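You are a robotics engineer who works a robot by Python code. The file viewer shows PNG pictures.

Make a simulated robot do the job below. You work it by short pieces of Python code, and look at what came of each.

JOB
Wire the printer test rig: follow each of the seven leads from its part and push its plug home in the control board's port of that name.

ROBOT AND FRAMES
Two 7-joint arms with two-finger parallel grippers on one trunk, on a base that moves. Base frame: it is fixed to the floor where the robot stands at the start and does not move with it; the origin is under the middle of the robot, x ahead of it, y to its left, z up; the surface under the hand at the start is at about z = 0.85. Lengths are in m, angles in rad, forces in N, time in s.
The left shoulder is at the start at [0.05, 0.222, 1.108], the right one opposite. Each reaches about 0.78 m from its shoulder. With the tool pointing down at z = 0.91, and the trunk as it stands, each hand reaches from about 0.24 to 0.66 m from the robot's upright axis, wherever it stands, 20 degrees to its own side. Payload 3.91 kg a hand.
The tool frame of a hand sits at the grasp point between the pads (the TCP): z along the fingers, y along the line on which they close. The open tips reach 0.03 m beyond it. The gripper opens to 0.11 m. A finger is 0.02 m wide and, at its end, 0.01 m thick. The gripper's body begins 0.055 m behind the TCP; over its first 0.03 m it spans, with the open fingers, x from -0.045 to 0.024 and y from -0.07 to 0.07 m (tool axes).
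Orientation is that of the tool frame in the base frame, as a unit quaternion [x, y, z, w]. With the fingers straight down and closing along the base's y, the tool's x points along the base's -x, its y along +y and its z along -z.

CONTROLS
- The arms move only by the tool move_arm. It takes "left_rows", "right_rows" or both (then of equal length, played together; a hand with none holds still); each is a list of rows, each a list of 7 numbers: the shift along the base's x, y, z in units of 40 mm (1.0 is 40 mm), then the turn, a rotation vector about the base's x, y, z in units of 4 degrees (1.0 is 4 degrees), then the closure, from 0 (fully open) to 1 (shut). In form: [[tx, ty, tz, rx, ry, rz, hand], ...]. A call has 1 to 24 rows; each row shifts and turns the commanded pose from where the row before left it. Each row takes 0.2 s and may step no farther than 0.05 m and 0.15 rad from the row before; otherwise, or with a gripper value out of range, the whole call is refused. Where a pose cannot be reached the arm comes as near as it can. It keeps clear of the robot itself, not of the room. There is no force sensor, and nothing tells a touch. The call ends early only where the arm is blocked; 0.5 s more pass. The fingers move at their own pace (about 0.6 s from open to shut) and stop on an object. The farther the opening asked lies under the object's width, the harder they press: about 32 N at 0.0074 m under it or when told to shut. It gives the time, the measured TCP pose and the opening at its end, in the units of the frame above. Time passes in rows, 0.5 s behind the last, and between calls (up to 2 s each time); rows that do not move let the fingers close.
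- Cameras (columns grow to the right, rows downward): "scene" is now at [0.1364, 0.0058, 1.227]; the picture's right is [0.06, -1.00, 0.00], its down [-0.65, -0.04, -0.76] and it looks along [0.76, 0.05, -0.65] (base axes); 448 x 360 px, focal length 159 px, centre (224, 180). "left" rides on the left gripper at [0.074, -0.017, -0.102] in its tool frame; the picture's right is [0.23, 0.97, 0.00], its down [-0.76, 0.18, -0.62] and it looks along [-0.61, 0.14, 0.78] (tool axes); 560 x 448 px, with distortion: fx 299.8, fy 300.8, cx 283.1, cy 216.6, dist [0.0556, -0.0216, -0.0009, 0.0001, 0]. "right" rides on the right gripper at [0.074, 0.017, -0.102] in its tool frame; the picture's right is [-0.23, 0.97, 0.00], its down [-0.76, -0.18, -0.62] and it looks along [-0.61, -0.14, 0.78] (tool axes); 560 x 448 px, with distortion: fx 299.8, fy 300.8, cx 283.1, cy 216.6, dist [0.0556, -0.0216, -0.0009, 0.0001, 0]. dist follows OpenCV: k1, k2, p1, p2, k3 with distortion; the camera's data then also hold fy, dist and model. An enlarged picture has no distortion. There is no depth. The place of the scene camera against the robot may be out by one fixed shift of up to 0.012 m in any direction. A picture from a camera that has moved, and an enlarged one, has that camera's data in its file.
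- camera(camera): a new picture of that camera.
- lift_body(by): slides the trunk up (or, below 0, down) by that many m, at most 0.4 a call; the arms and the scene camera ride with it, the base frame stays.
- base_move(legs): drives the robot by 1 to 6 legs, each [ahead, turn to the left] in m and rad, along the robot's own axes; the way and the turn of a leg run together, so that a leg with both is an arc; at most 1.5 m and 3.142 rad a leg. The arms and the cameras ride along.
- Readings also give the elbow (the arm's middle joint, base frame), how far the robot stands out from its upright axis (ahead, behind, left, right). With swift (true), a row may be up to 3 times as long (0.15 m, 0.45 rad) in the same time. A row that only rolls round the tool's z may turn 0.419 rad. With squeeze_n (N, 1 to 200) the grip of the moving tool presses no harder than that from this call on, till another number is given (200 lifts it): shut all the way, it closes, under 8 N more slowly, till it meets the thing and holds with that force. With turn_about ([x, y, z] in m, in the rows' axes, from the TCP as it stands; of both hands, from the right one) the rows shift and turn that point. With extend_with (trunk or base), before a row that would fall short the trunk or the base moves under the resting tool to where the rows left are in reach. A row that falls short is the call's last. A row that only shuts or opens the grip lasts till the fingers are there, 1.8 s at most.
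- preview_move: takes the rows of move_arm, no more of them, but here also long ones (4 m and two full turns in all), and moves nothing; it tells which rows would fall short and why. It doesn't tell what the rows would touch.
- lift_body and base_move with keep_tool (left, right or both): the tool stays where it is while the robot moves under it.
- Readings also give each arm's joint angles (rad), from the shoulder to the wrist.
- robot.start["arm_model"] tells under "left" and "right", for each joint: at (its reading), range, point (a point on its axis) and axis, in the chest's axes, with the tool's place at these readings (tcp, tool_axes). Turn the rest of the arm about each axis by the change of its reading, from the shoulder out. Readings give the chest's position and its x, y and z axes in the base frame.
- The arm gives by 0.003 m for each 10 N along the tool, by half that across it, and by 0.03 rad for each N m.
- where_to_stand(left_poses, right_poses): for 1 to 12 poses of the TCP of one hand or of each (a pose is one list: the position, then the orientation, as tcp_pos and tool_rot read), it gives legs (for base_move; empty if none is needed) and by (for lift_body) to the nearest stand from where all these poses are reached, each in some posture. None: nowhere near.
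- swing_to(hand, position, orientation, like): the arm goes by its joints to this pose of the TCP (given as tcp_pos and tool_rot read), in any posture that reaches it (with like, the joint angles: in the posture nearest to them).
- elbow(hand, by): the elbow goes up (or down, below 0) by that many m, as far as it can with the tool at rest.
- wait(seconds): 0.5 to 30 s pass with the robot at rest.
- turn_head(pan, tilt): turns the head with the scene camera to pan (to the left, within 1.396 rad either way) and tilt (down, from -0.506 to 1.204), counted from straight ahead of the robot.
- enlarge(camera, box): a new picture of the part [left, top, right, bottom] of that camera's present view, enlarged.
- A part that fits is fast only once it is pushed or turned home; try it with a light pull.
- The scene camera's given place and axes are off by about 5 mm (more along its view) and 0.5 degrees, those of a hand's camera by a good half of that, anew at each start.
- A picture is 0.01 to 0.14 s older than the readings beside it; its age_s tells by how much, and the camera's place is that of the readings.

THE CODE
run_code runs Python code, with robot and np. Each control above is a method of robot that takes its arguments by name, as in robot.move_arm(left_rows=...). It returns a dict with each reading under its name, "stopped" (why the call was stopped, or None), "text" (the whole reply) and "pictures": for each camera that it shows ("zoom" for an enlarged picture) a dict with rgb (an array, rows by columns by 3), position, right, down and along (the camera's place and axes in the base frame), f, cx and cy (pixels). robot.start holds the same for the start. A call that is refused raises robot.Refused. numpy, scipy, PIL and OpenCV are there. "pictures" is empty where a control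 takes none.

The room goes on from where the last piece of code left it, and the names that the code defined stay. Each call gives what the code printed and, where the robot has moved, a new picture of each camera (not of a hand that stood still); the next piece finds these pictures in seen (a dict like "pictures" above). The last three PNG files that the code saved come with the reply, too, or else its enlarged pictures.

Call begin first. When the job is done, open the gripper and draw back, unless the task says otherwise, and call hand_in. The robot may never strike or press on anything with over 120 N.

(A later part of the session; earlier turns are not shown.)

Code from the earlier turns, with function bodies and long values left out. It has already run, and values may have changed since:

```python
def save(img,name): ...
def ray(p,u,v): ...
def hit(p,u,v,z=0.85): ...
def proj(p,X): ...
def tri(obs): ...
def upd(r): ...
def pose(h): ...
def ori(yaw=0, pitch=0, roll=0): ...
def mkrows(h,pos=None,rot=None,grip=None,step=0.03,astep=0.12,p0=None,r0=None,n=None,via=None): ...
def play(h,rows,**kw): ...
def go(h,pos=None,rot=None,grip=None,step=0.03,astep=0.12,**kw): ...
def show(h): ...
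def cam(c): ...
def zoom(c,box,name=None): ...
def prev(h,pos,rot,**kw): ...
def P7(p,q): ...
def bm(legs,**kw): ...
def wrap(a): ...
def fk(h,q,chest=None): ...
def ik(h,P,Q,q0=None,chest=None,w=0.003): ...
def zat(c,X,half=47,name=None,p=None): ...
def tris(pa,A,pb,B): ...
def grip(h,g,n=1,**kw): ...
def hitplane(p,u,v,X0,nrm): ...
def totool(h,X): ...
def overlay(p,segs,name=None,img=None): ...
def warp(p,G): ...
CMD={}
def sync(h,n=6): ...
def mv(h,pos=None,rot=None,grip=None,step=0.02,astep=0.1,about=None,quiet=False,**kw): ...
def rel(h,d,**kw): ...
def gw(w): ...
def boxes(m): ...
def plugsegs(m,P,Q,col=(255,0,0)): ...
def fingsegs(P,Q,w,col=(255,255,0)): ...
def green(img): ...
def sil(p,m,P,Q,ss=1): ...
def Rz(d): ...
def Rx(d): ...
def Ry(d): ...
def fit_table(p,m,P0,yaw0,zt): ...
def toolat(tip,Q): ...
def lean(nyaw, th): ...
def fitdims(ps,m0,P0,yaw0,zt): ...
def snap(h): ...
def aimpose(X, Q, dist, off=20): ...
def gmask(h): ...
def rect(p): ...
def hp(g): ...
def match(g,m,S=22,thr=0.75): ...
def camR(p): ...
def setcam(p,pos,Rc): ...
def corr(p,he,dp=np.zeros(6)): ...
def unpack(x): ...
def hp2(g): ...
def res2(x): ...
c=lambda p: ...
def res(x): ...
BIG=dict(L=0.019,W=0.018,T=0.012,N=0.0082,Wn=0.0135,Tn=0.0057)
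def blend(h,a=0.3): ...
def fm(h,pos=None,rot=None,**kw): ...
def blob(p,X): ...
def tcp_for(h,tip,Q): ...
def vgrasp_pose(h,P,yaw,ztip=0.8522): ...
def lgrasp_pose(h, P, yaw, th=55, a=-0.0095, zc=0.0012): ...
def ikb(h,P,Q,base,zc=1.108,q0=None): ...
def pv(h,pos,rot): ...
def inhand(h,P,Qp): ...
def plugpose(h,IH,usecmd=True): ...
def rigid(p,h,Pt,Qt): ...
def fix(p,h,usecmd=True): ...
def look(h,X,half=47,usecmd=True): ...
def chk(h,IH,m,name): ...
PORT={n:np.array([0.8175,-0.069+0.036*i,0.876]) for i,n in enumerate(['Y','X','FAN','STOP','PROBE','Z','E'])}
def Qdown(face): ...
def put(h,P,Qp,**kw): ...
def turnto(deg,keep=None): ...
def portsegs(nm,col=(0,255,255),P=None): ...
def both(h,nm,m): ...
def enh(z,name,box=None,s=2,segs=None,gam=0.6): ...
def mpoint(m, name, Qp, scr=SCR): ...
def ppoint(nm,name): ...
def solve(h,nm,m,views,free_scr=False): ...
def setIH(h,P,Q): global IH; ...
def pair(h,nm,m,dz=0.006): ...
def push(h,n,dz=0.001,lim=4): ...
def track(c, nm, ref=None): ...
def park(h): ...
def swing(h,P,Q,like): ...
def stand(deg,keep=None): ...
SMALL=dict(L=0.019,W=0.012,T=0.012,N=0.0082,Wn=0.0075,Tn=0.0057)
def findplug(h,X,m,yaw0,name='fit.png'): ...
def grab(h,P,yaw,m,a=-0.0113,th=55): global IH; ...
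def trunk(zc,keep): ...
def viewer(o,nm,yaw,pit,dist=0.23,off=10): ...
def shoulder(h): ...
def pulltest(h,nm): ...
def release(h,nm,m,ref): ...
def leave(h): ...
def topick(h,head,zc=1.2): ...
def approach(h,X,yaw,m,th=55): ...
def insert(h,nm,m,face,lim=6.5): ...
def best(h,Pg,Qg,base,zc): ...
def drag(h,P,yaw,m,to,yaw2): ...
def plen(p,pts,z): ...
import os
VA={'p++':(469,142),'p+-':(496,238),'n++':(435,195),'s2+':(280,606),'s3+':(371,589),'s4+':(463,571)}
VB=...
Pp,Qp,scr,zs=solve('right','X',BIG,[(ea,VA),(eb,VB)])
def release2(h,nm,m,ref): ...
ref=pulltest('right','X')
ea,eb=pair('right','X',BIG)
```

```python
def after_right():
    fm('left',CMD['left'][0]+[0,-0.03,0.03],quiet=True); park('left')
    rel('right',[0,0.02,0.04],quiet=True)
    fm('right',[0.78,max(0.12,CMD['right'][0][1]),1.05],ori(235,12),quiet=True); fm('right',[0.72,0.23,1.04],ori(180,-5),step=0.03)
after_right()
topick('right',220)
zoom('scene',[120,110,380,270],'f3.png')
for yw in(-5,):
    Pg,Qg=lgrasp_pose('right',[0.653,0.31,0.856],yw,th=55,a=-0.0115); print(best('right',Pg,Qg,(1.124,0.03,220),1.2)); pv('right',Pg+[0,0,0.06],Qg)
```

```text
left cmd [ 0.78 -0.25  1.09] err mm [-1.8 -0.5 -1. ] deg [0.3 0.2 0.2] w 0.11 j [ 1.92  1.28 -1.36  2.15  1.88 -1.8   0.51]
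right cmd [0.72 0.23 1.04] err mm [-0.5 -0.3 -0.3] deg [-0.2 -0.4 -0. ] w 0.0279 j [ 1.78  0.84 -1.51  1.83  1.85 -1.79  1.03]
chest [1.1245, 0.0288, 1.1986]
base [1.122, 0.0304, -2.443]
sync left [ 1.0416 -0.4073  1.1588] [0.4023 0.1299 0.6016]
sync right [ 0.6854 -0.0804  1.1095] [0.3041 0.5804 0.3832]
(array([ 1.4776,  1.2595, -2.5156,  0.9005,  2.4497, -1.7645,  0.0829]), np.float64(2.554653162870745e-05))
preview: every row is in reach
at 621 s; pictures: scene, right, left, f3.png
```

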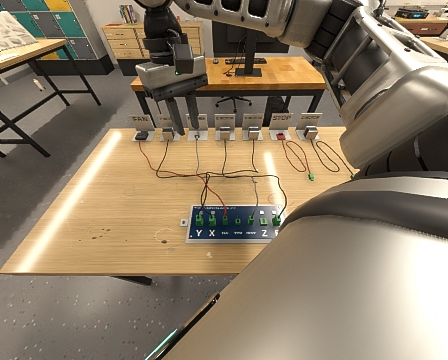

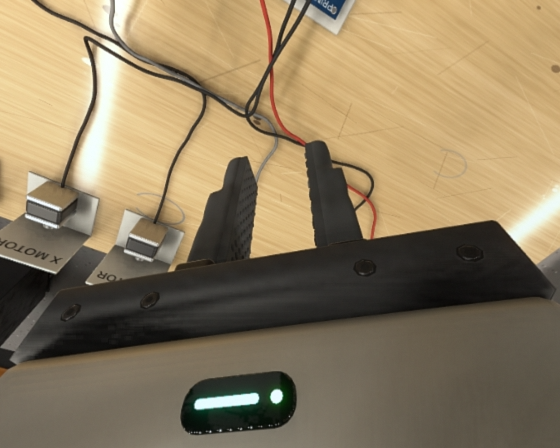

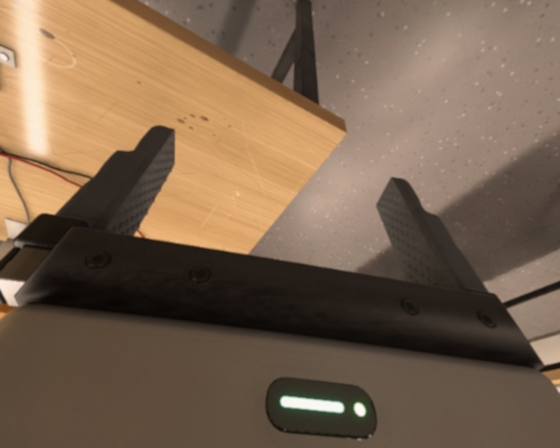

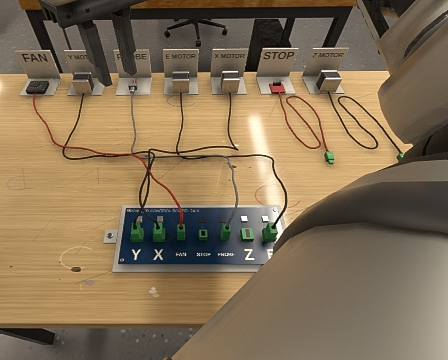

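```python
PS,yS=approach('right',[0.653,0.31,0.856],-5,SMALL)
```

```text
preview: every row is in reach
right cmd [0.6228 0.3129 0.9366] err mm [ 0.4  1.2 -1.5] deg [-0.2  0.  -0.3] w 0.0301 j [ 1.2   1.48 -1.76  1.07  2.11 -1.99  0.3 ]
right cmd [0.6168 0.3135 0.8986] err mm [ 1.1  1.8 -3.2] deg [-0.2 -0.1 -0.1] w 0.0301 j [ 1.2   1.37 -1.93  0.92  2.19 -1.91  0.19]
plug [0.652  0.3087 0.856 ] -5.3 misfit 0.07 meas-cmd [ 0.5  0.  -1.6]
preview: every row is in reach
at 627 s; pictures: scene, right, f2.png, f1.png
```

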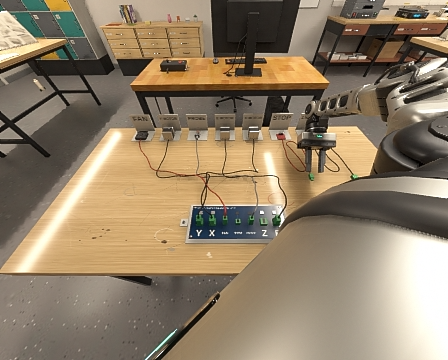

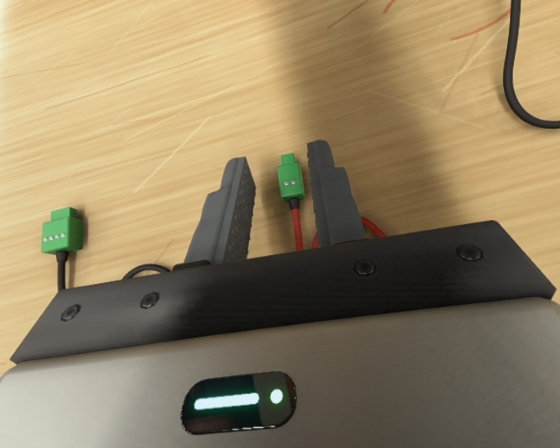

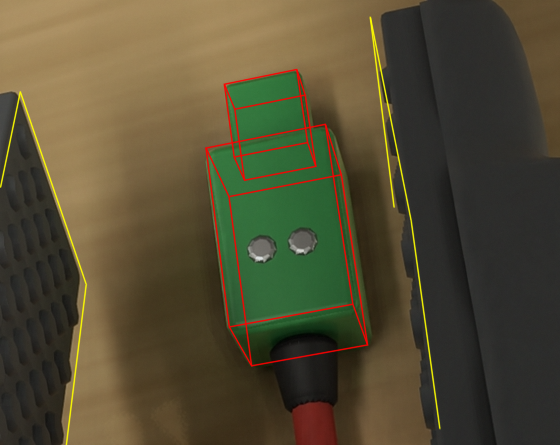

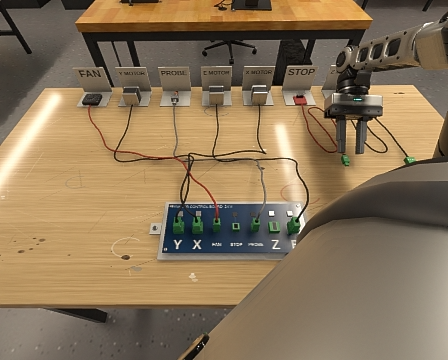

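```python
sync('right',6)
PS,yS=findplug('right',PS,SMALL,yS,'f2.png')
grab('right',PS,yS,SMALL,a=-0.012)
```

```text
sync right [0.6179 0.3133 0.8977] [0.6952 0.6191 0.3543]
plug [0.652  0.3091 0.856 ] -5.3 misfit 0.073 meas-cmd [ 0.2 -1.  -0.2]
right cmd [0.6214 0.3122 0.8844] err mm [-0.2 -0.5 -0.2] deg [-0.1  0.   0.3] w 0.0301 j [ 1.16  1.35 -1.93  0.92  2.21 -1.87  0.18]
right cmd [0.6214 0.3122 0.8764] err mm [ 0.1  0.3 -0.5] deg [-0.1  0.   0.3] w 0.0301 j [ 1.13  1.33 -1.93  0.89  2.22 -1.86  0.16]
width 0.0118
IH [0.001 0.    0.037]
right cmd [0.6214 0.3122 0.9164] err mm [-1.   0.2  0.3] deg [0.1 0.2 0.3] w 0.0118 j [ 1.23  1.43 -1.87  1.01  2.15 -1.94  0.26]
at 634 s; pictures: scene, right, f2.png, f1.png
```

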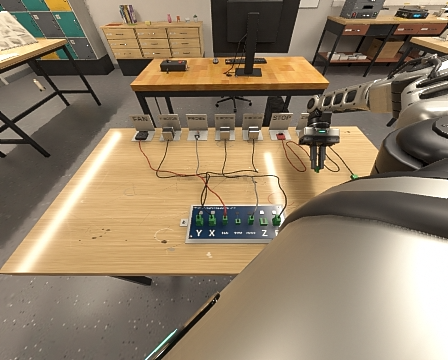

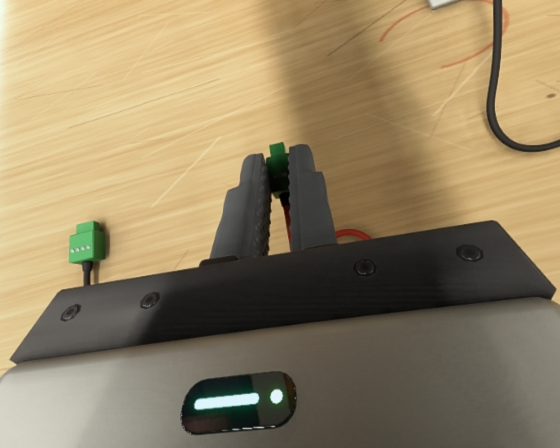

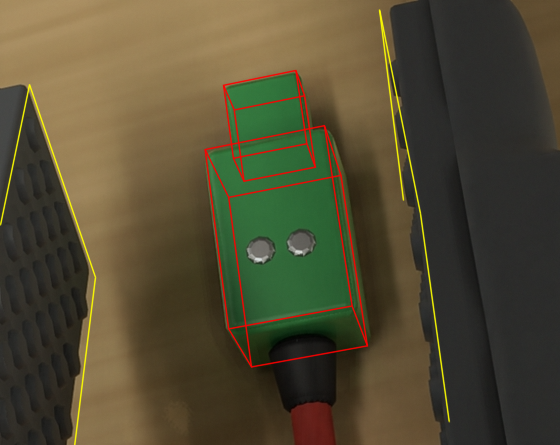

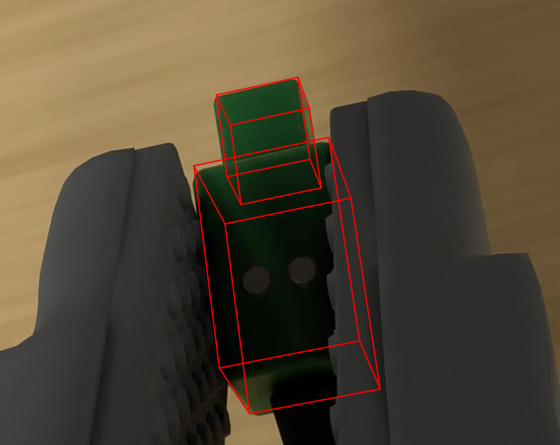

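```python
put('right',[0.68,0.27,0.93],Rz(0)*Ry(40),astep=0.08)
stand(180,'right'); trunk(1.12,'both'); sync('left',4); sync('right',4)
put('right',[0.70,0.20,0.95],Qdown(45),astep=0.08)
put('right',[0.73,0.11,0.96],Qdown(90),astep=0.08)
put('right',PORT['STOP']+[0,0,0.08],Qdown(90),step=0.015); blend('right')
P,Q=viewer('left','STOP',115,25,0.24)
fm('left',P+[0.0,-0.09,0.05],Q)
put('right',PORT['STOP']+[0,0,0.025],Qdown(90),step=0.01); blend('right')
```

```text
right cmd [0.6695 0.27   0.9654] err mm [-1.2 -1.2  0.2] deg [-0.1 -0.1 -0. ] w 0.0118 j [ 1.41  1.99 -1.62  2.03  1.72 -1.56  0.72]
base [1.1209, 0.029, 3.136]
sync left [ 0.7785 -0.2499  1.1586] [0.4265 0.55   0.3354]
sync right [0.6702 0.2721 0.9649] [0.4822 0.3082 0.4272]
chest [1.1249, 0.029, 1.12]
sync left [ 0.7794 -0.2503  1.1589] [0.1785 0.4918 0.3961]
sync right [0.6696 0.2723 0.9656] [0.9862 0.7259 0.4265]
right cmd [0.7144 0.2144 0.9808] err mm [ 0.7 -0.3  1.4] deg [-0.2 -0.1 -0. ] w 0.0117 j [ 1.42  1.23 -1.33  2.26  1.44 -1.08  0.26]
right cmd [0.73   0.1304 0.9908] err mm [0.1 0.1 1. ] deg [ 0.1 -0.2 -0.2] w 0.0117 j [ 1.44  0.93 -1.32  2.02  1.86 -1.2  -0.53]
right cmd [0.8175 0.0594 0.9868] err mm [-0.2 -0.8 -1.3] deg [ 0.3 -0.1  0.2] w 0.0117 j [ 1.47  0.8  -1.38  2.31  1.64 -1.1  -0.08]
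viewer [0.8291 0.0141 1.0164] tips [0.8238 0.0256 0.9892] [ 1.6539  0.5853 -1.359   2.3652  1.5327 -1.3579  0.6831] 0.0001
left cmd [ 0.8291 -0.0759  1.0664] err mm [-0.4 -0.6 -0.7] deg [0.  0.  0.2] w 0.11 j [ 1.79  0.96 -1.26  2.42  1.86 -1.39  0.39]
right cmd [0.8175 0.0594 0.9318] err mm [-0.6 -0.1  0.2] deg [ 0.1 -0.1  0.3] w 0.0117 j [ 1.35  0.8  -1.47  2.31  1.48 -1.03 -0.1 ]
at 667 s; pictures: scene, right, left
```

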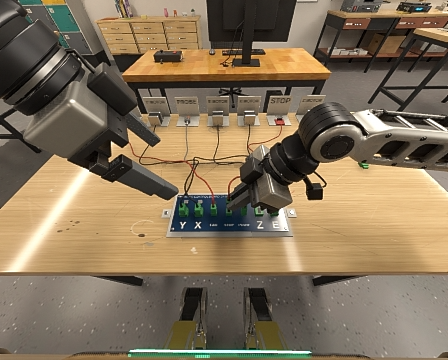

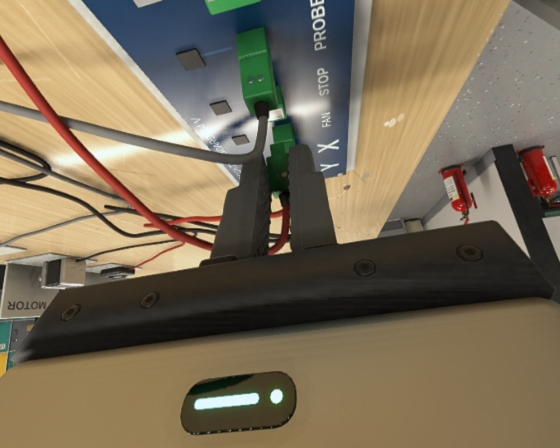

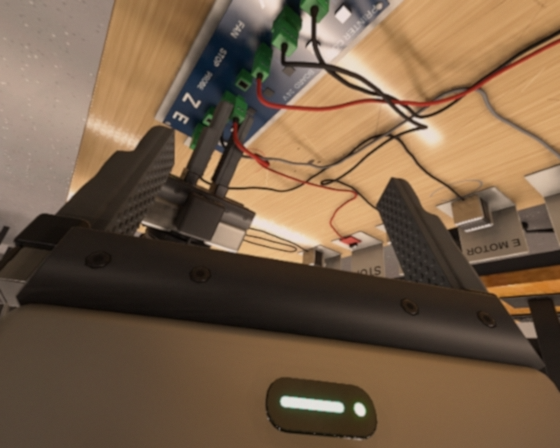

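```python
fm('left',P,Q)
put('right',PORT['STOP']+[0,0,0.0082+0.004],Qdown(90),step=0.006); blend('right')
ea,eb=pair('right','STOP',SMALL)
```

```text
left cmd [0.8291 0.0141 1.0164] err mm [-0.1  0.2 -0. ] deg [-0.  -0.1 -0.3] w 0.11 j [ 1.74  0.59 -1.44  2.36  1.56 -1.28  0.69]
right cmd [0.8175 0.0594 0.919 ] err mm [ 0.4 -0.8  1.2] deg [ 0.  -0.1  0.1] w 0.0117 j [ 1.33  0.8  -1.5   2.3   1.44 -1.   -0.11]
at 670 s; pictures: scene, right, left, f1.png, f2.png
```

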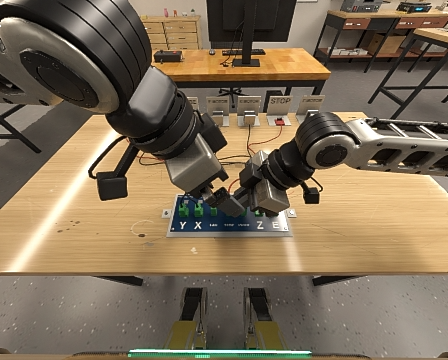

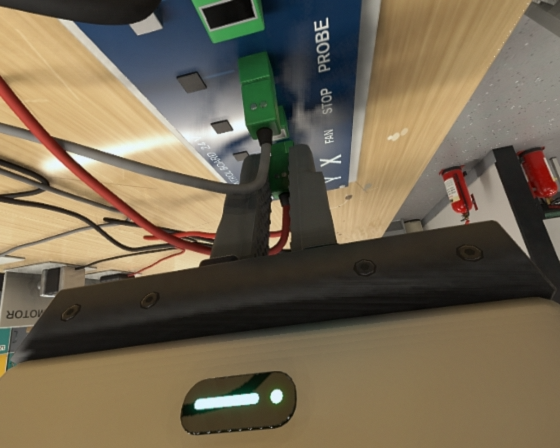

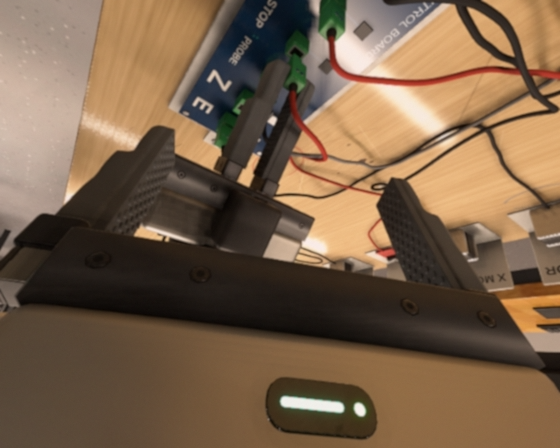

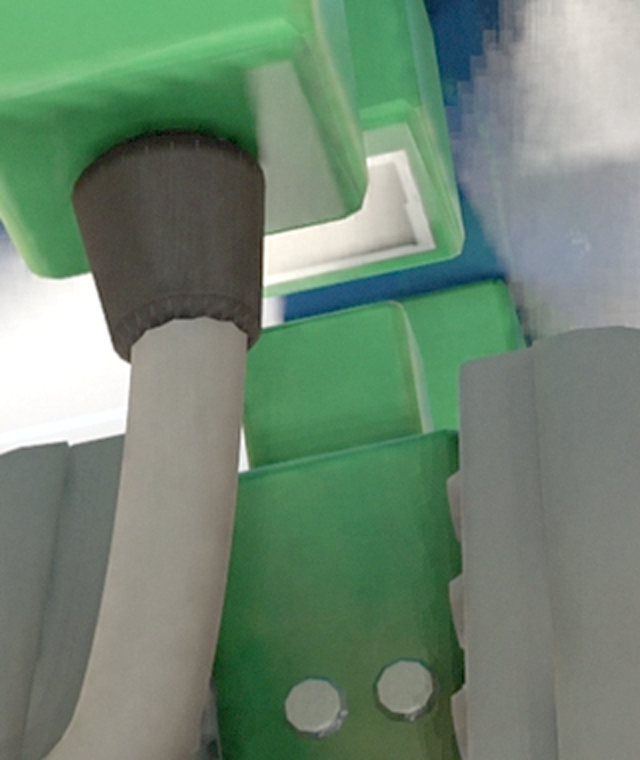

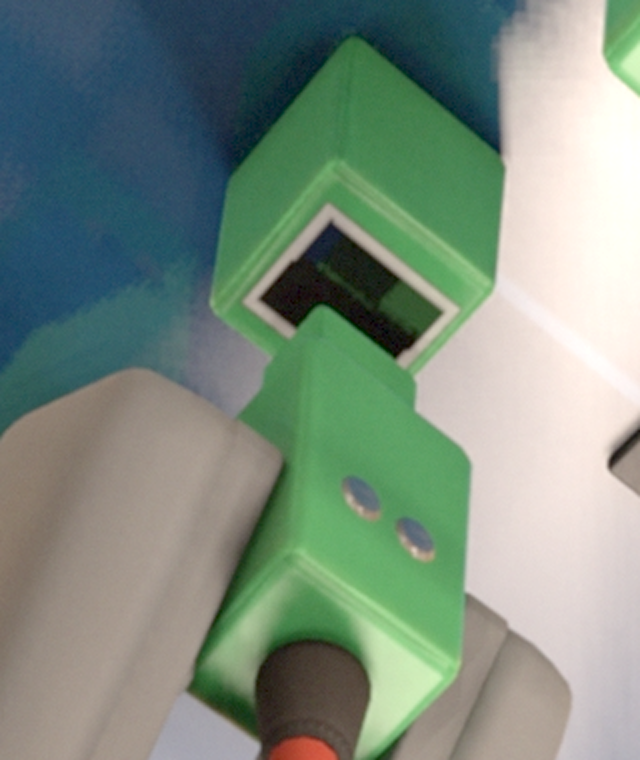

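```python
VA={'p++':(404,149),'p+-':(434,249),'n++':(398,298),'s1+':(313,705),'s2+':(404,687)}
VB={'p+-':(330,203),'p--':(460,310),'p++':(243,303),'n+-':(322,302),'n--':(416,377),'f+-':(313,337),'f--':(473,461),'r+-':(295,551),'r--':(460,671),'s2-':(360,497),'s1-':(414,538)}
Pp,Qp,scr,zs=solve('right','STOP',SMALL,[(ea,VA),(eb,VB)])
setIH('right',Pp,Qp)
put('right',PORT['STOP']+[0,0,SMALL['N']+0.001],Qdown(90),step=0.004)
ea,eb=pair('right','STOP',SMALL)
```

```text
rms px 2.1 max 6.4 cam shifts [-0.6 -1.5  1.1  0.7  1.3  0.4] 
nose tip - port (mm) [0.18 0.27 6.52] tilt deg [ 1.44 -0.18  0.15] sd [0.11 0.16 0.17 0.46 0.32 0.62]
IH [-0.     0.     0.035] [179.6588 -53.5665   0.2789]
right cmd [0.8176 0.0598 0.9134] err mm [ 1.  -0.4 -0.3] deg [ 0.1  0.1 -0.2] w 0.0117 j [ 1.3   0.83 -1.51  2.31  1.41 -0.96 -0.12]
at 670 s; pictures: scene, right, f1.png, f2.png
```

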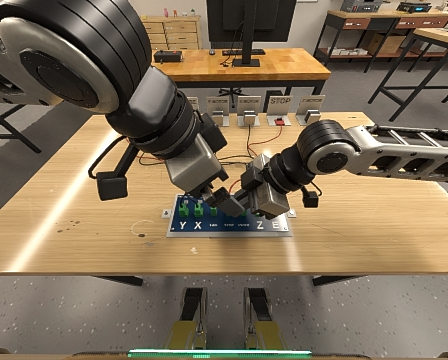

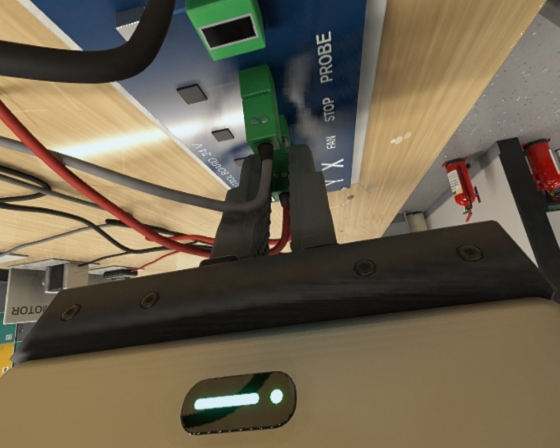

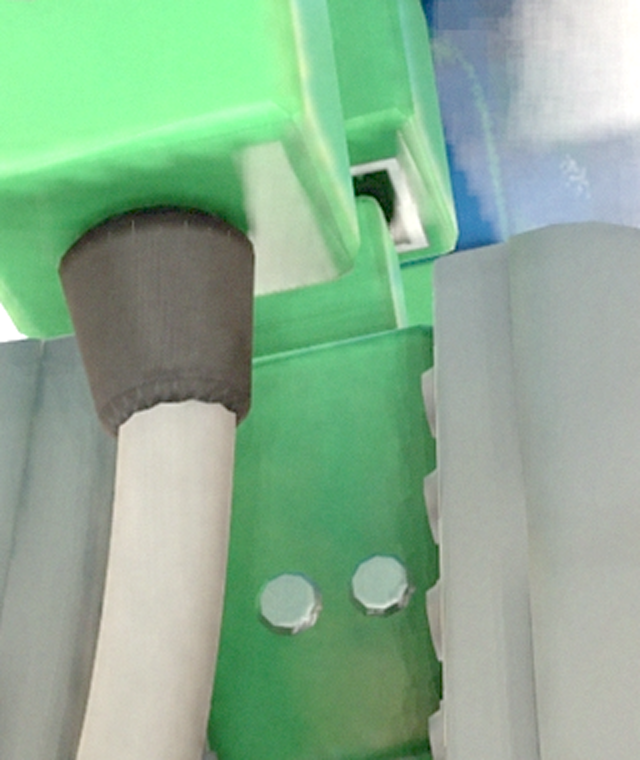

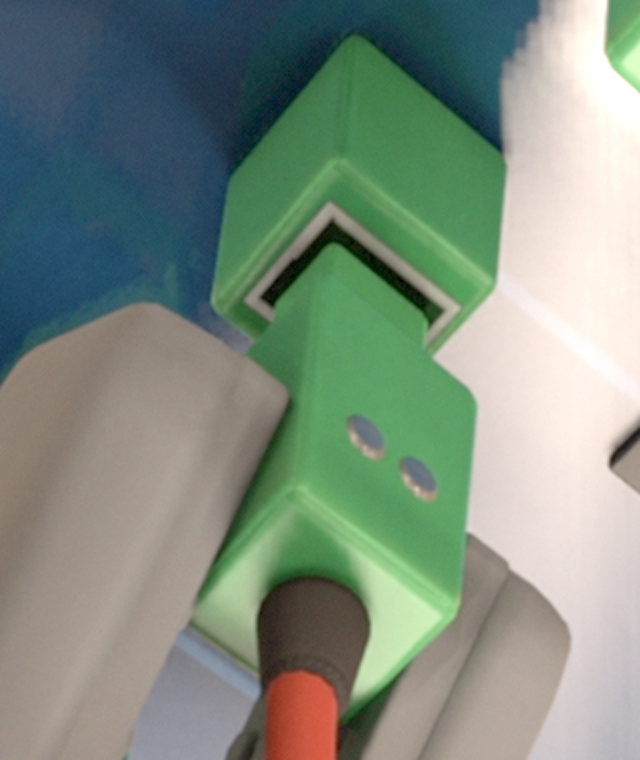

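```python
VA={'p++':(396,157),'p+-':(428,246),'n++':(374,193),'s1+':(289,601),'s2+':(380,583)}
VB={'p+-':(331,201),'p--':(461,308),'p++':(244,301),'n+-':(334,238),'n--':(428,314),'f--':(479,401),'r+-':(295,488),'r--':(460,609),'s2-':(364,435),'s1-':(417,477)}
Pp,Qp,scr,zs=solve('right','STOP',SMALL,[(ea,VA),(eb,VB)])
setIH('right',Pp,Qp)
insert('right','STOP',SMALL,90)
ea,eb=pair('right','STOP',SMALL)
```

```text
rms px 2.1 max 8.2 cam shifts [-0.2 -1.7  0.8  0.6  1.5  0.2] 
nose tip - port (mm) [ 0.14 -0.04  0.87] tilt deg [-0.43  0.27 -0.31] sd [0.1  0.15 0.15 0.44 0.31 0.64]
IH [0.0001 0.0002 0.0351] [-179.6671  -54.0014   -0.1781]
cmd 7.7 actual ~8.7 err [ 1.2 -0.1  1. ] ff 0.0 0.0117
cmd 6.7 actual ~7.9 err [ 0.4 -0.5  1.2] ff 0.1 0.0117
cmd 5.7 actual ~7.4 err [0.4 0.4 1.7] ff 0.1 0.0117
cmd 4.7 actual ~7.2 err [0.4 0.5 2.5] ff 0.2 0.0117
cmd 3.7 actual ~6.9 err [ 0.3 -0.1  3.2] ff 0.3 0.0117
cmd 2.7 actual ~6.0 err [-0.5  0.6  3.3] ff 0.5 0.0117
cmd 1.7 actual ~5.5 err [-0.5  0.7  3.8] ff 0.6 0.0117
cmd 0.7 actual ~5.5 err [ 1.  -0.1  4.8] ff 0.7 0.0117
cmd -0.3 actual ~5.0 err [1.  0.  5.3] ff 0.9 0.0117
cmd -1.3 actual ~2.9 err [-0.6  0.5  4.2] ff 1.1 0.0117
cmd -2.3 actual ~1.3 err [-0.5  0.2  3.6] ff 1.1 0.0117
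cmd -3.3 actual ~-0.0 err [-0.4  1.3  3.3] ff 1.0 0.0117
cmd -4.3 actual ~-0.0 err [-0.4  1.3  4.3] ff 0.9 0.0117
cmd -5.3 actual ~-0.1 err [-0.3  1.4  5.2] ff 1.0 0.0117
at 677 s; pictures: scene, right, f1.png, f2.png
```

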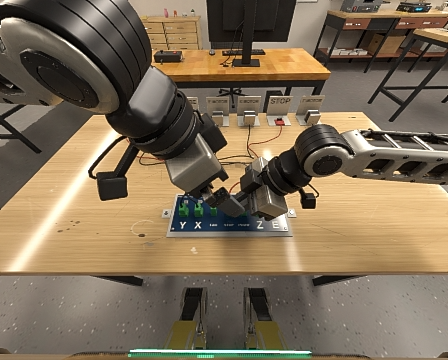

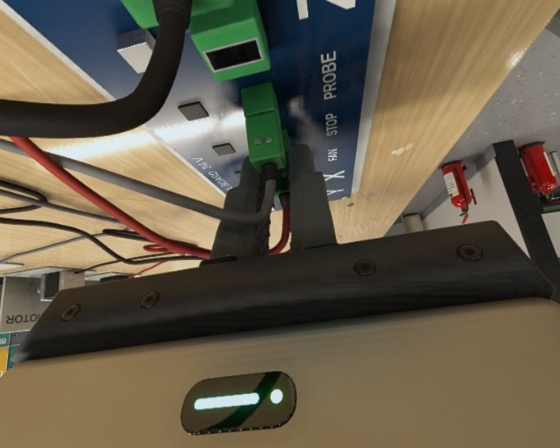

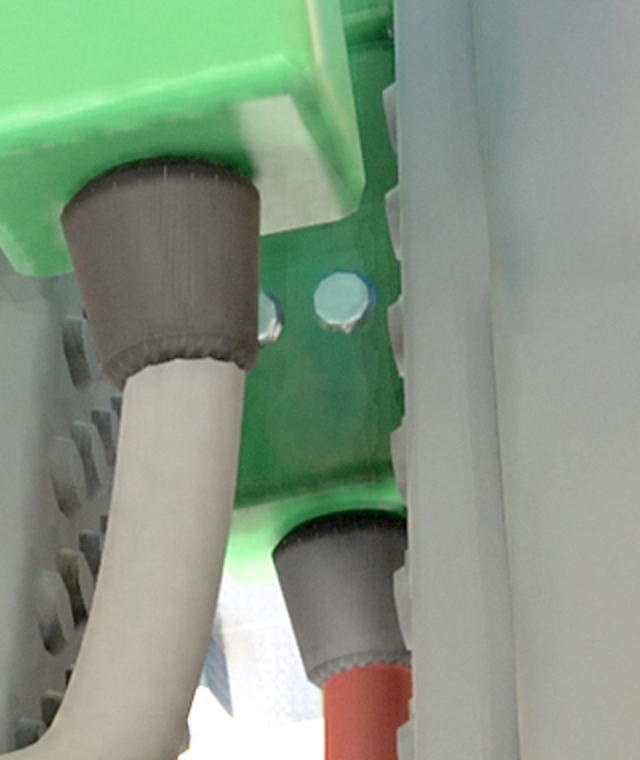

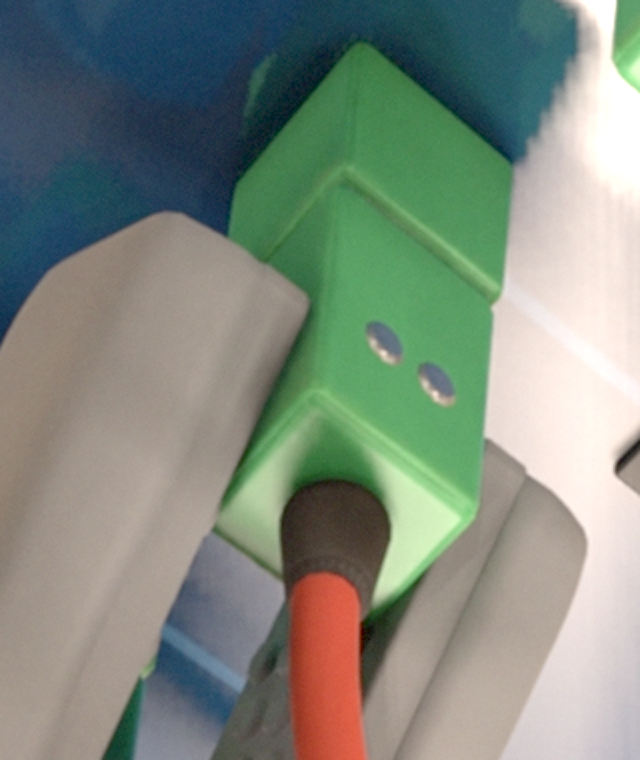

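```python
ref=pulltest('right','STOP')
release2('right','STOP',SMALL,ref)
ea,eb=pair('right','STOP',SMALL); save(np.hstack([ea['rgb'],eb['rgb']])[::2,::2],'f1.png'); os.remove('f2.png')
```

```text
plug rise vs port 0.00 mm [0 0] match 0.97 1.0
shoulder cmd above port 0.5 err [-0.4  0.2 -0.5] [-0.1 -0.  -0.1] 0.0117
shoulder cmd above port 1.7 err [-0.5  0.2 -1.6] [ 0.2 -0.2  0.1] 0.0117
   plug rise vs port -0.18 mm [ 0 -1] match 0.98 1.0
shoulder cmd above port -2.3 err [-0.4  0.3  2.3] [-0.1  0.   0.1] 0.0117
shoulder cmd above port -0.3 err [-0.4  0.3  0.3] [-0.1 -0.  -0.1] 0.0117
right cmd [0.8172 0.0956 0.9621] err mm [-0.2  0.   0.9] deg [-0.   0.1 -0.1] w 0.0218 j [ 1.39  0.96 -1.39  2.35  1.65 -1.05 -0.23]
   plug rise vs port 0.94 mm [6 6] match 0.69 0.85
at 682 s; pictures: scene, right, f1.png
```

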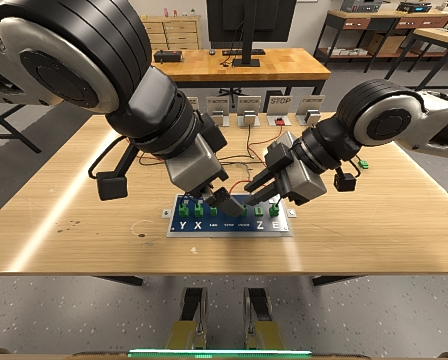

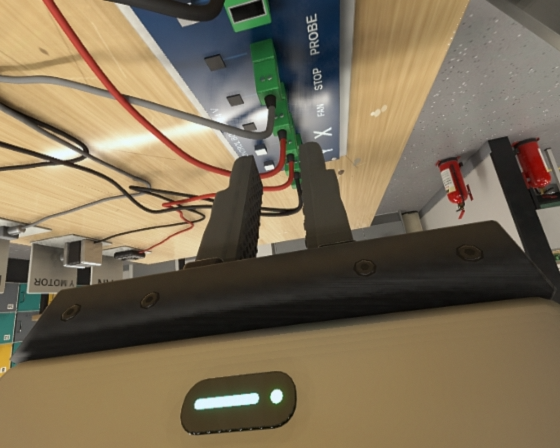

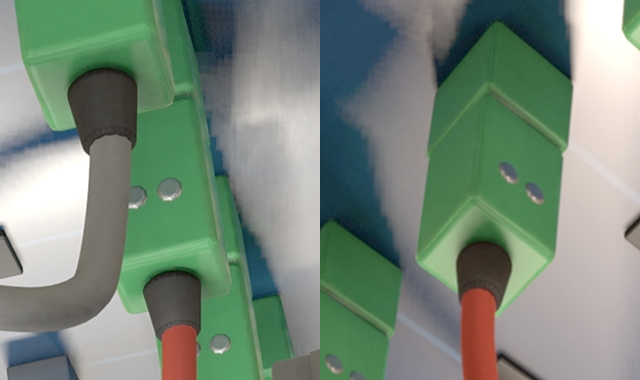

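```python
after_right()
topick('right',220)
fm('right',[0.66,0.2,1.06],lean(0,0),grip=gw(0.038),step=0.03)
fm('right',[0.645,0.455,0.98],lean(10,0),step=0.03); fm('right',[0.64,0.46,0.91])
PZ,yZ=findplug('right',[0.65,0.462,0.857],BIG,10,'f2.png')
```

```text
left cmd [ 0.78 -0.25  1.09] err mm [-0.9  1.1  0.5] deg [-0.1 -0.2  0.3] w 0.11 j [ 1.85  1.25 -1.28  2.14  1.87 -1.83  0.53]
right cmd [0.72 0.23 1.04] err mm [-0.1  0.6 -1.7] deg [-0.1 -0.2 -0.3] w 0.0218 j [ 1.86  0.84 -1.58  1.83  1.9  -1.77  1.02]
chest [1.1234, 0.0283, 1.1995]
base [1.1253, 0.0259, -2.436]
sync left [ 1.0421 -0.4073  1.1709] [0.4603 0.4387 0.3269]
sync right [ 0.686  -0.0809  1.1208] [0.8318 0.2947 0.2693]
right cmd [0.66 0.2  1.06] err mm [ 0.7  1.1 -0.8] deg [-0.2  0.1 -0.1] w 0.0379 j [ 1.85  1.91 -1.58  2.25  1.66 -1.82  1.05]
right cmd [0.645 0.455 0.98 ] err mm [-1.3  1.1  0.2] deg [ 0.1 -0.1  0.1] w 0.0379 j [ 1.68  2.31 -1.67  1.7   1.49 -1.57 -0.08]
right cmd [0.64 0.46 0.91] err mm [-0.9  0.  -1.2] deg [ 0.2 -0.1  0.1] w 0.0379 j [ 1.76  2.28 -1.91  1.62  1.44 -1.39 -0.1 ]
plug [0.6585 0.4596 0.856 ] -2.4 misfit 0.043 meas-cmd [-0.4 -0.5 -0.3]
at 706 s; pictures: scene, right, left, f2.png
```

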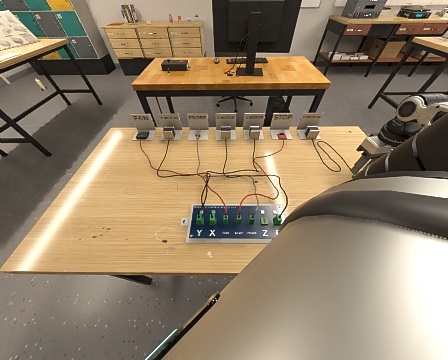

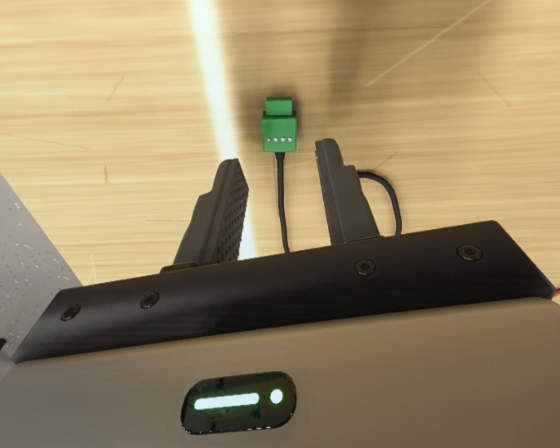

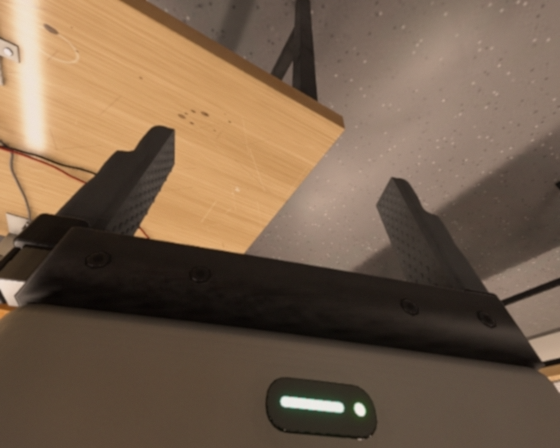

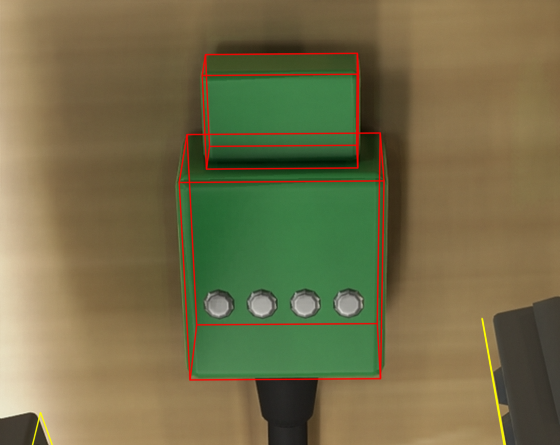

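```python
PZ,yZ=drag('right',PZ,yZ,BIG,[0.74,0.385,0.856],-18)
fm('right',CMD['right'][0]+[0,0,0.03])
PZ,yZ=approach('right',PZ,yZ,BIG,th=57)
```

```text
right cmd [0.6487 0.4603 0.8825] err mm [ 0.1  0.3 -0.6] deg [-0.1  0.1 -0. ] w 0.0379 j [ 1.81  2.31 -2.    1.61  1.4  -1.33  0.1 ]
w 0.018
right cmd [0.7268 0.3883 0.9125] err mm [ 0.7  0.7 -0. ] deg [-0.2  0.1 -0.1] w 0.0358 j [ 1.37  2.45 -1.9   2.11  1.47 -1.1   0.67]
plug [0.7381 0.3839 0.856 ] -23.1 misfit 0.04 meas-cmd [0.9 0.1 0.5]
right cmd [0.727  0.3885 0.9425] err mm [-0.4 -0.   0.4] deg [-0.1  0.1  0.1] w 0.0358 j [ 1.33  2.49 -1.79  2.14  1.54 -1.16  0.65]
preview: every row is in reach
right cmd [0.7096 0.3964 0.9359] err mm [ 0.6 -1.3 -0.6] deg [ 0.1 -0.4 -0.1] w 0.0358 j [ 1.35  1.82 -2.08  1.2   2.25 -1.89  0.29]
right cmd [0.704  0.3988 0.8979] err mm [-0.   1.2 -2.1] deg [ 0.1  0.  -0. ] w 0.0358 j [ 1.31  1.69 -2.26  1.06  2.38 -1.78  0.16]
plug [0.7384 0.3835 0.856 ] -23.4 misfit 0.074 meas-cmd [ 0.3  1.  -0.8]
preview: every row is in reach
at 718 s; pictures: scene, right, f3.png, f2.png, f1.png
```

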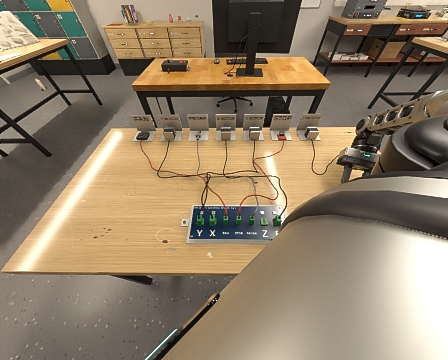

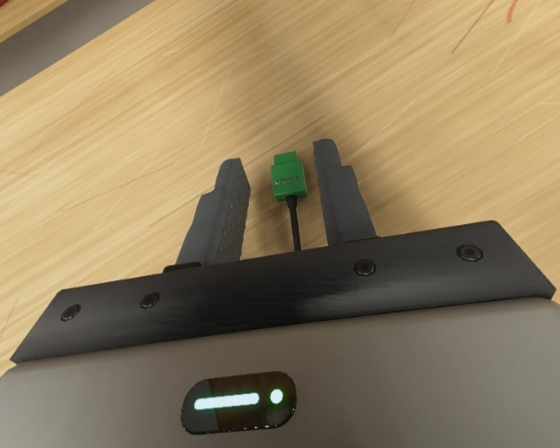

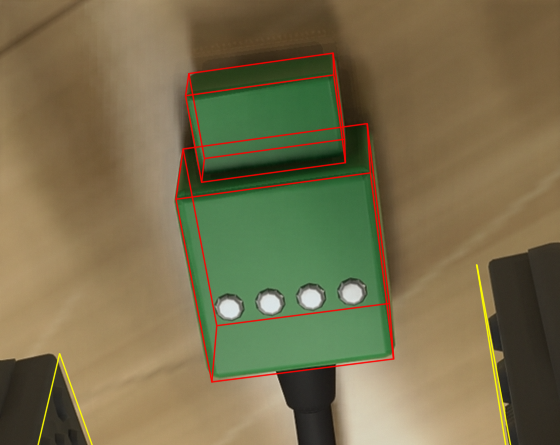

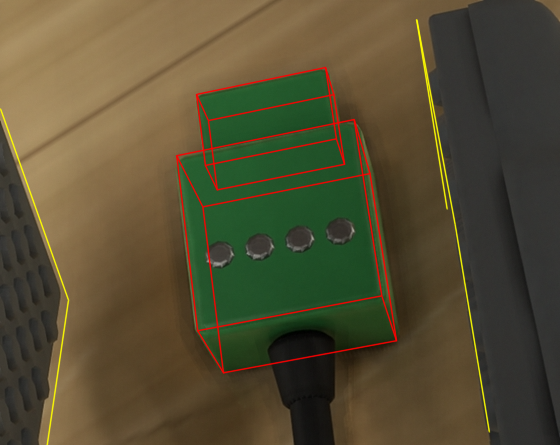

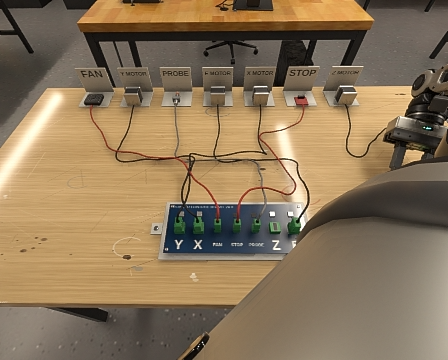

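```python
grab('right',PZ,yZ,BIG,a=-0.0115,th=57)
put('right',[0.72,0.35,0.93],Rz(-10)*Ry(30),astep=0.08)
stand(180,'right'); trunk(1.12,'both'); sync('left',4); sync('right',4)
put('right',[0.71,0.28,0.94],Qdown(45),astep=0.08)
put('right',[0.74,0.20,0.96],Qdown(90),astep=0.08)
put('right',PORT['Z']+[0,0,0.08],Qdown(90),step=0.015); blend('right')
P,Q=viewer('left','Z',115,25,0.24)
fm('left',P+[0.0,-0.09,0.05],Q)
put('right',PORT['Z']+[0,0,0.025],Qdown(90),step=0.01); blend('right')
```

```text
right cmd [0.7098 0.3962 0.8837] err mm [-0.4  0.2  1.2] deg [0.2 0.2 0.2] w 0.0358 j [ 1.29  1.66 -2.3   1.07  2.42 -1.73  0.14]
right cmd [0.7098 0.3962 0.8757] err mm [ 0.2 -0.2  0.5] deg [0.2 0.2 0.2] w 0.0358 j [ 1.27  1.63 -2.34  1.05  2.47 -1.7   0.11]
width 0.0179
IH [0.0005 0.     0.0369]
right cmd [0.7098 0.3962 0.9157] err mm [ 0.4 -0.7  0.2] deg [0.2 0.2 0.2] w 0.0179 j [ 1.28  1.74 -2.16  1.14  2.33 -1.8   0.21]
right cmd [0.7031 0.353  0.9627] err mm [-0.7  0.8  0.5] deg [-0.3  0.1 -0.2] w 0.0179 j [ 1.31  2.12 -1.69  1.83  1.87 -1.61  0.53]
base [1.1247, 0.0279, 3.137]
sync left [ 0.7783 -0.2495  1.1709] [0.4146 0.4023 0.3112]
sync right [0.7036 0.3533 0.9622] [0.5852 0.2487 0.5788]
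chest [1.1247, 0.0277, 1.1184]
sync left [ 0.7786 -0.2501  1.1711] [0.2958 0.7049 0.3354]
sync right [0.7032 0.3536 0.963 ] [0.3345 0.3269 0.6647]
right cmd [0.7239 0.2939 0.9712] err mm [ 0.6  1.  -2.4] deg [-0.1 -0.  -0.2] w 0.0179 j [ 1.42  1.47 -1.42  2.2   1.6  -1.01 -0.06]
right cmd [0.74   0.2197 0.9912] err mm [ 0.1 -0.4 -0.1] deg [-0.   0.2 -0. ] w 0.0179 j [ 1.44  1.19 -1.32  2.03  1.97 -1.28 -0.77]
right cmd [0.8175 0.1307 0.9872] err mm [-0.5  0.1 -0.7] deg [-0.   0.1 -0.2] w 0.0179 j [ 1.49  1.07 -1.38  2.37  1.79 -1.13 -0.31]
viewer [0.8291 0.0861 1.0164] tips [0.8238 0.0976 0.9892] [ 1.7034  0.3085 -1.4272  2.1935  1.4738 -1.3331  0.7956] 0.0001
left cmd [ 0.8291 -0.0039  1.0664] err mm [-0.1  0.8 -1. ] deg [0.1 0.2 0.2] w 0.11 j [ 1.86  0.66 -1.36  2.33  1.76 -1.33  0.61]
right cmd [0.8175 0.1307 0.9322] err mm [ 1.1  0.8 -0.1] deg [-0.   0.1 -0.2] w 0.0179 j [ 1.38  1.08 -1.49  2.36  1.63 -1.02 -0.34]
at 758 s; pictures: scene, right, left, f1.png
```

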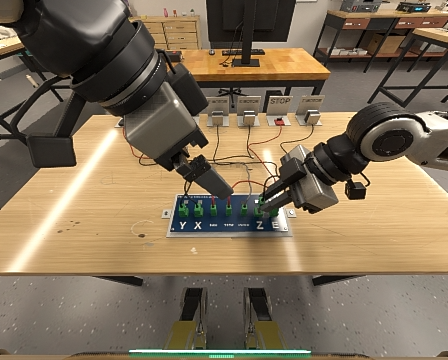

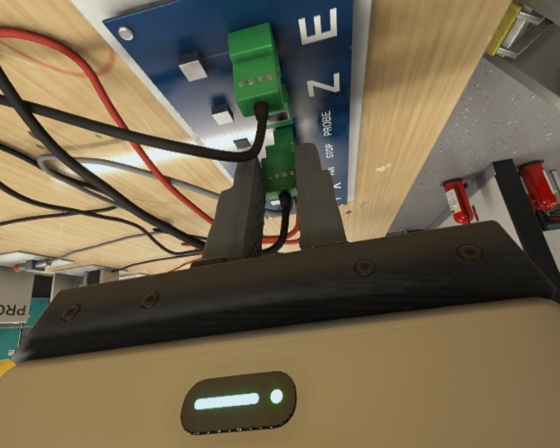

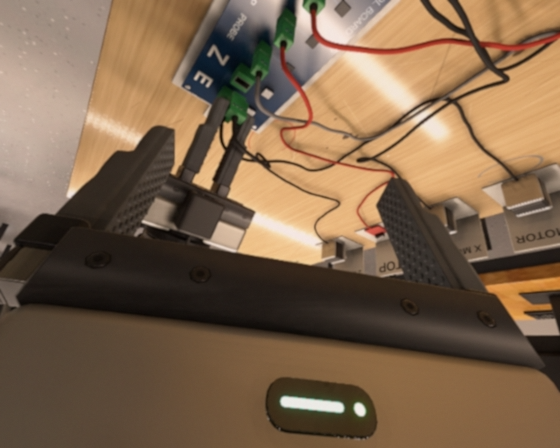

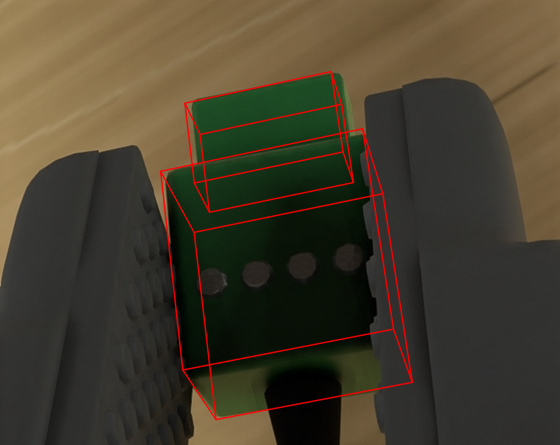

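```python
put('right',PORT['Z']+[0,0,0.0082+0.005],Qdown(90),step=0.006); blend('right')
fm('left',P+[0,-0.008,0.003],Q)
ea,eb=pair('right','Z',BIG)
```

```text
right cmd [0.8175 0.1307 0.9204] err mm [0.3 0.8 1. ] deg [-0.   0.1 -0.2] w 0.0179 j [ 1.35  1.08 -1.51  2.36  1.59 -1.   -0.35]
left cmd [0.8291 0.0781 1.0194] err mm [0.6 0.8 0.4] deg [-0.1  0.2  0.3] w 0.11 j [ 1.8   0.34 -1.5   2.22  1.52 -1.25  0.81]
at 760 s; pictures: scene, right, left, f1.png, f2.png
```

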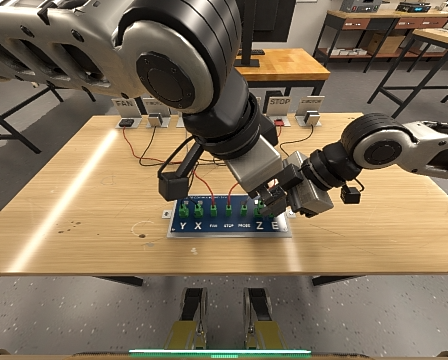

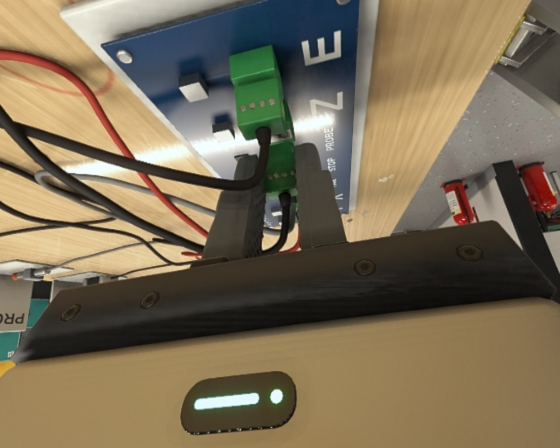

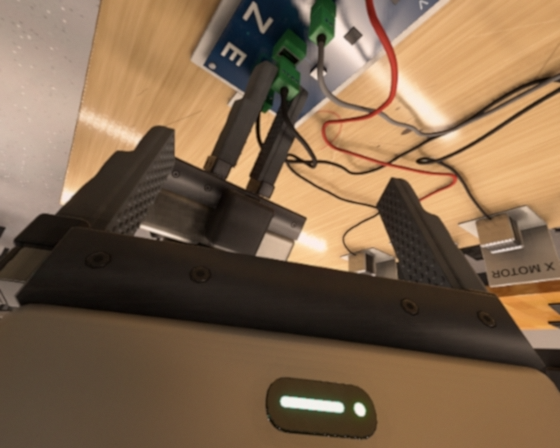

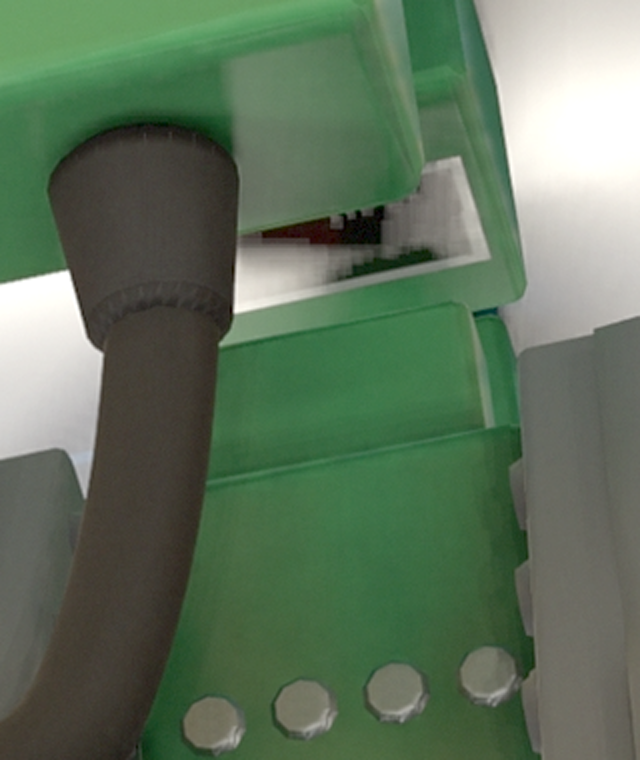

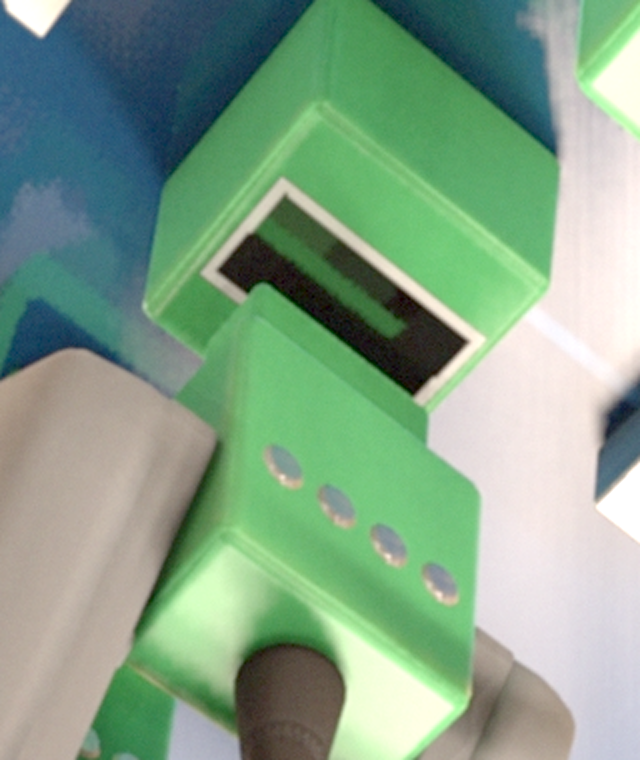

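```python
VA={'p++':(461,155),'p+-':(491,258),'n++':(464,299),'s1+':(212,723),'s2+':(303,706),'s3+':(395,689),'s4+':(488,673)}
VB={'p+-':(284,177),'p--':(486,340),'p++':(201,274),'n+-':(262,280),'n--':(429,410),'f+-':(252,311),'f--':(482,492),'r+-':(226,528),'r--':(471,703),'s4-':(282,464),'s3-':(335,504),'s2-':(388,543),'s1-':(440,582)}
Pp,Qp,scr,zs=solve('right','Z',BIG,[(ea,VA),(eb,VB)])
setIH('right',Pp,Qp)
put('right',PORT['Z']+[0,0,BIG['N']+0.001],Qdown(90),step=0.004)
ea,eb=pair('right','Z',BIG)
```

```text
rms px 1.3 max 4.1 cam shifts [ 0.  -1.2  0.5  0.2  1.   0.3] 
nose tip - port (mm) [0.68 0.83 6.79] tilt deg [ 1.15 -0.41 -0.25] sd [0.1  0.15 0.14 0.39 0.27 0.44]
IH [0.     0.0006 0.0354] [179.5278 -55.8435   0.788 ]
right cmd [0.8171 0.1309 0.9145] err mm [-0.1 -0.7 -1.1] deg [ 0.  -0.2  0.3] w 0.0179 j [ 1.32  1.09 -1.52  2.34  1.58 -0.97 -0.39]
at 761 s; pictures: scene, right, f1.png, f2.png
```

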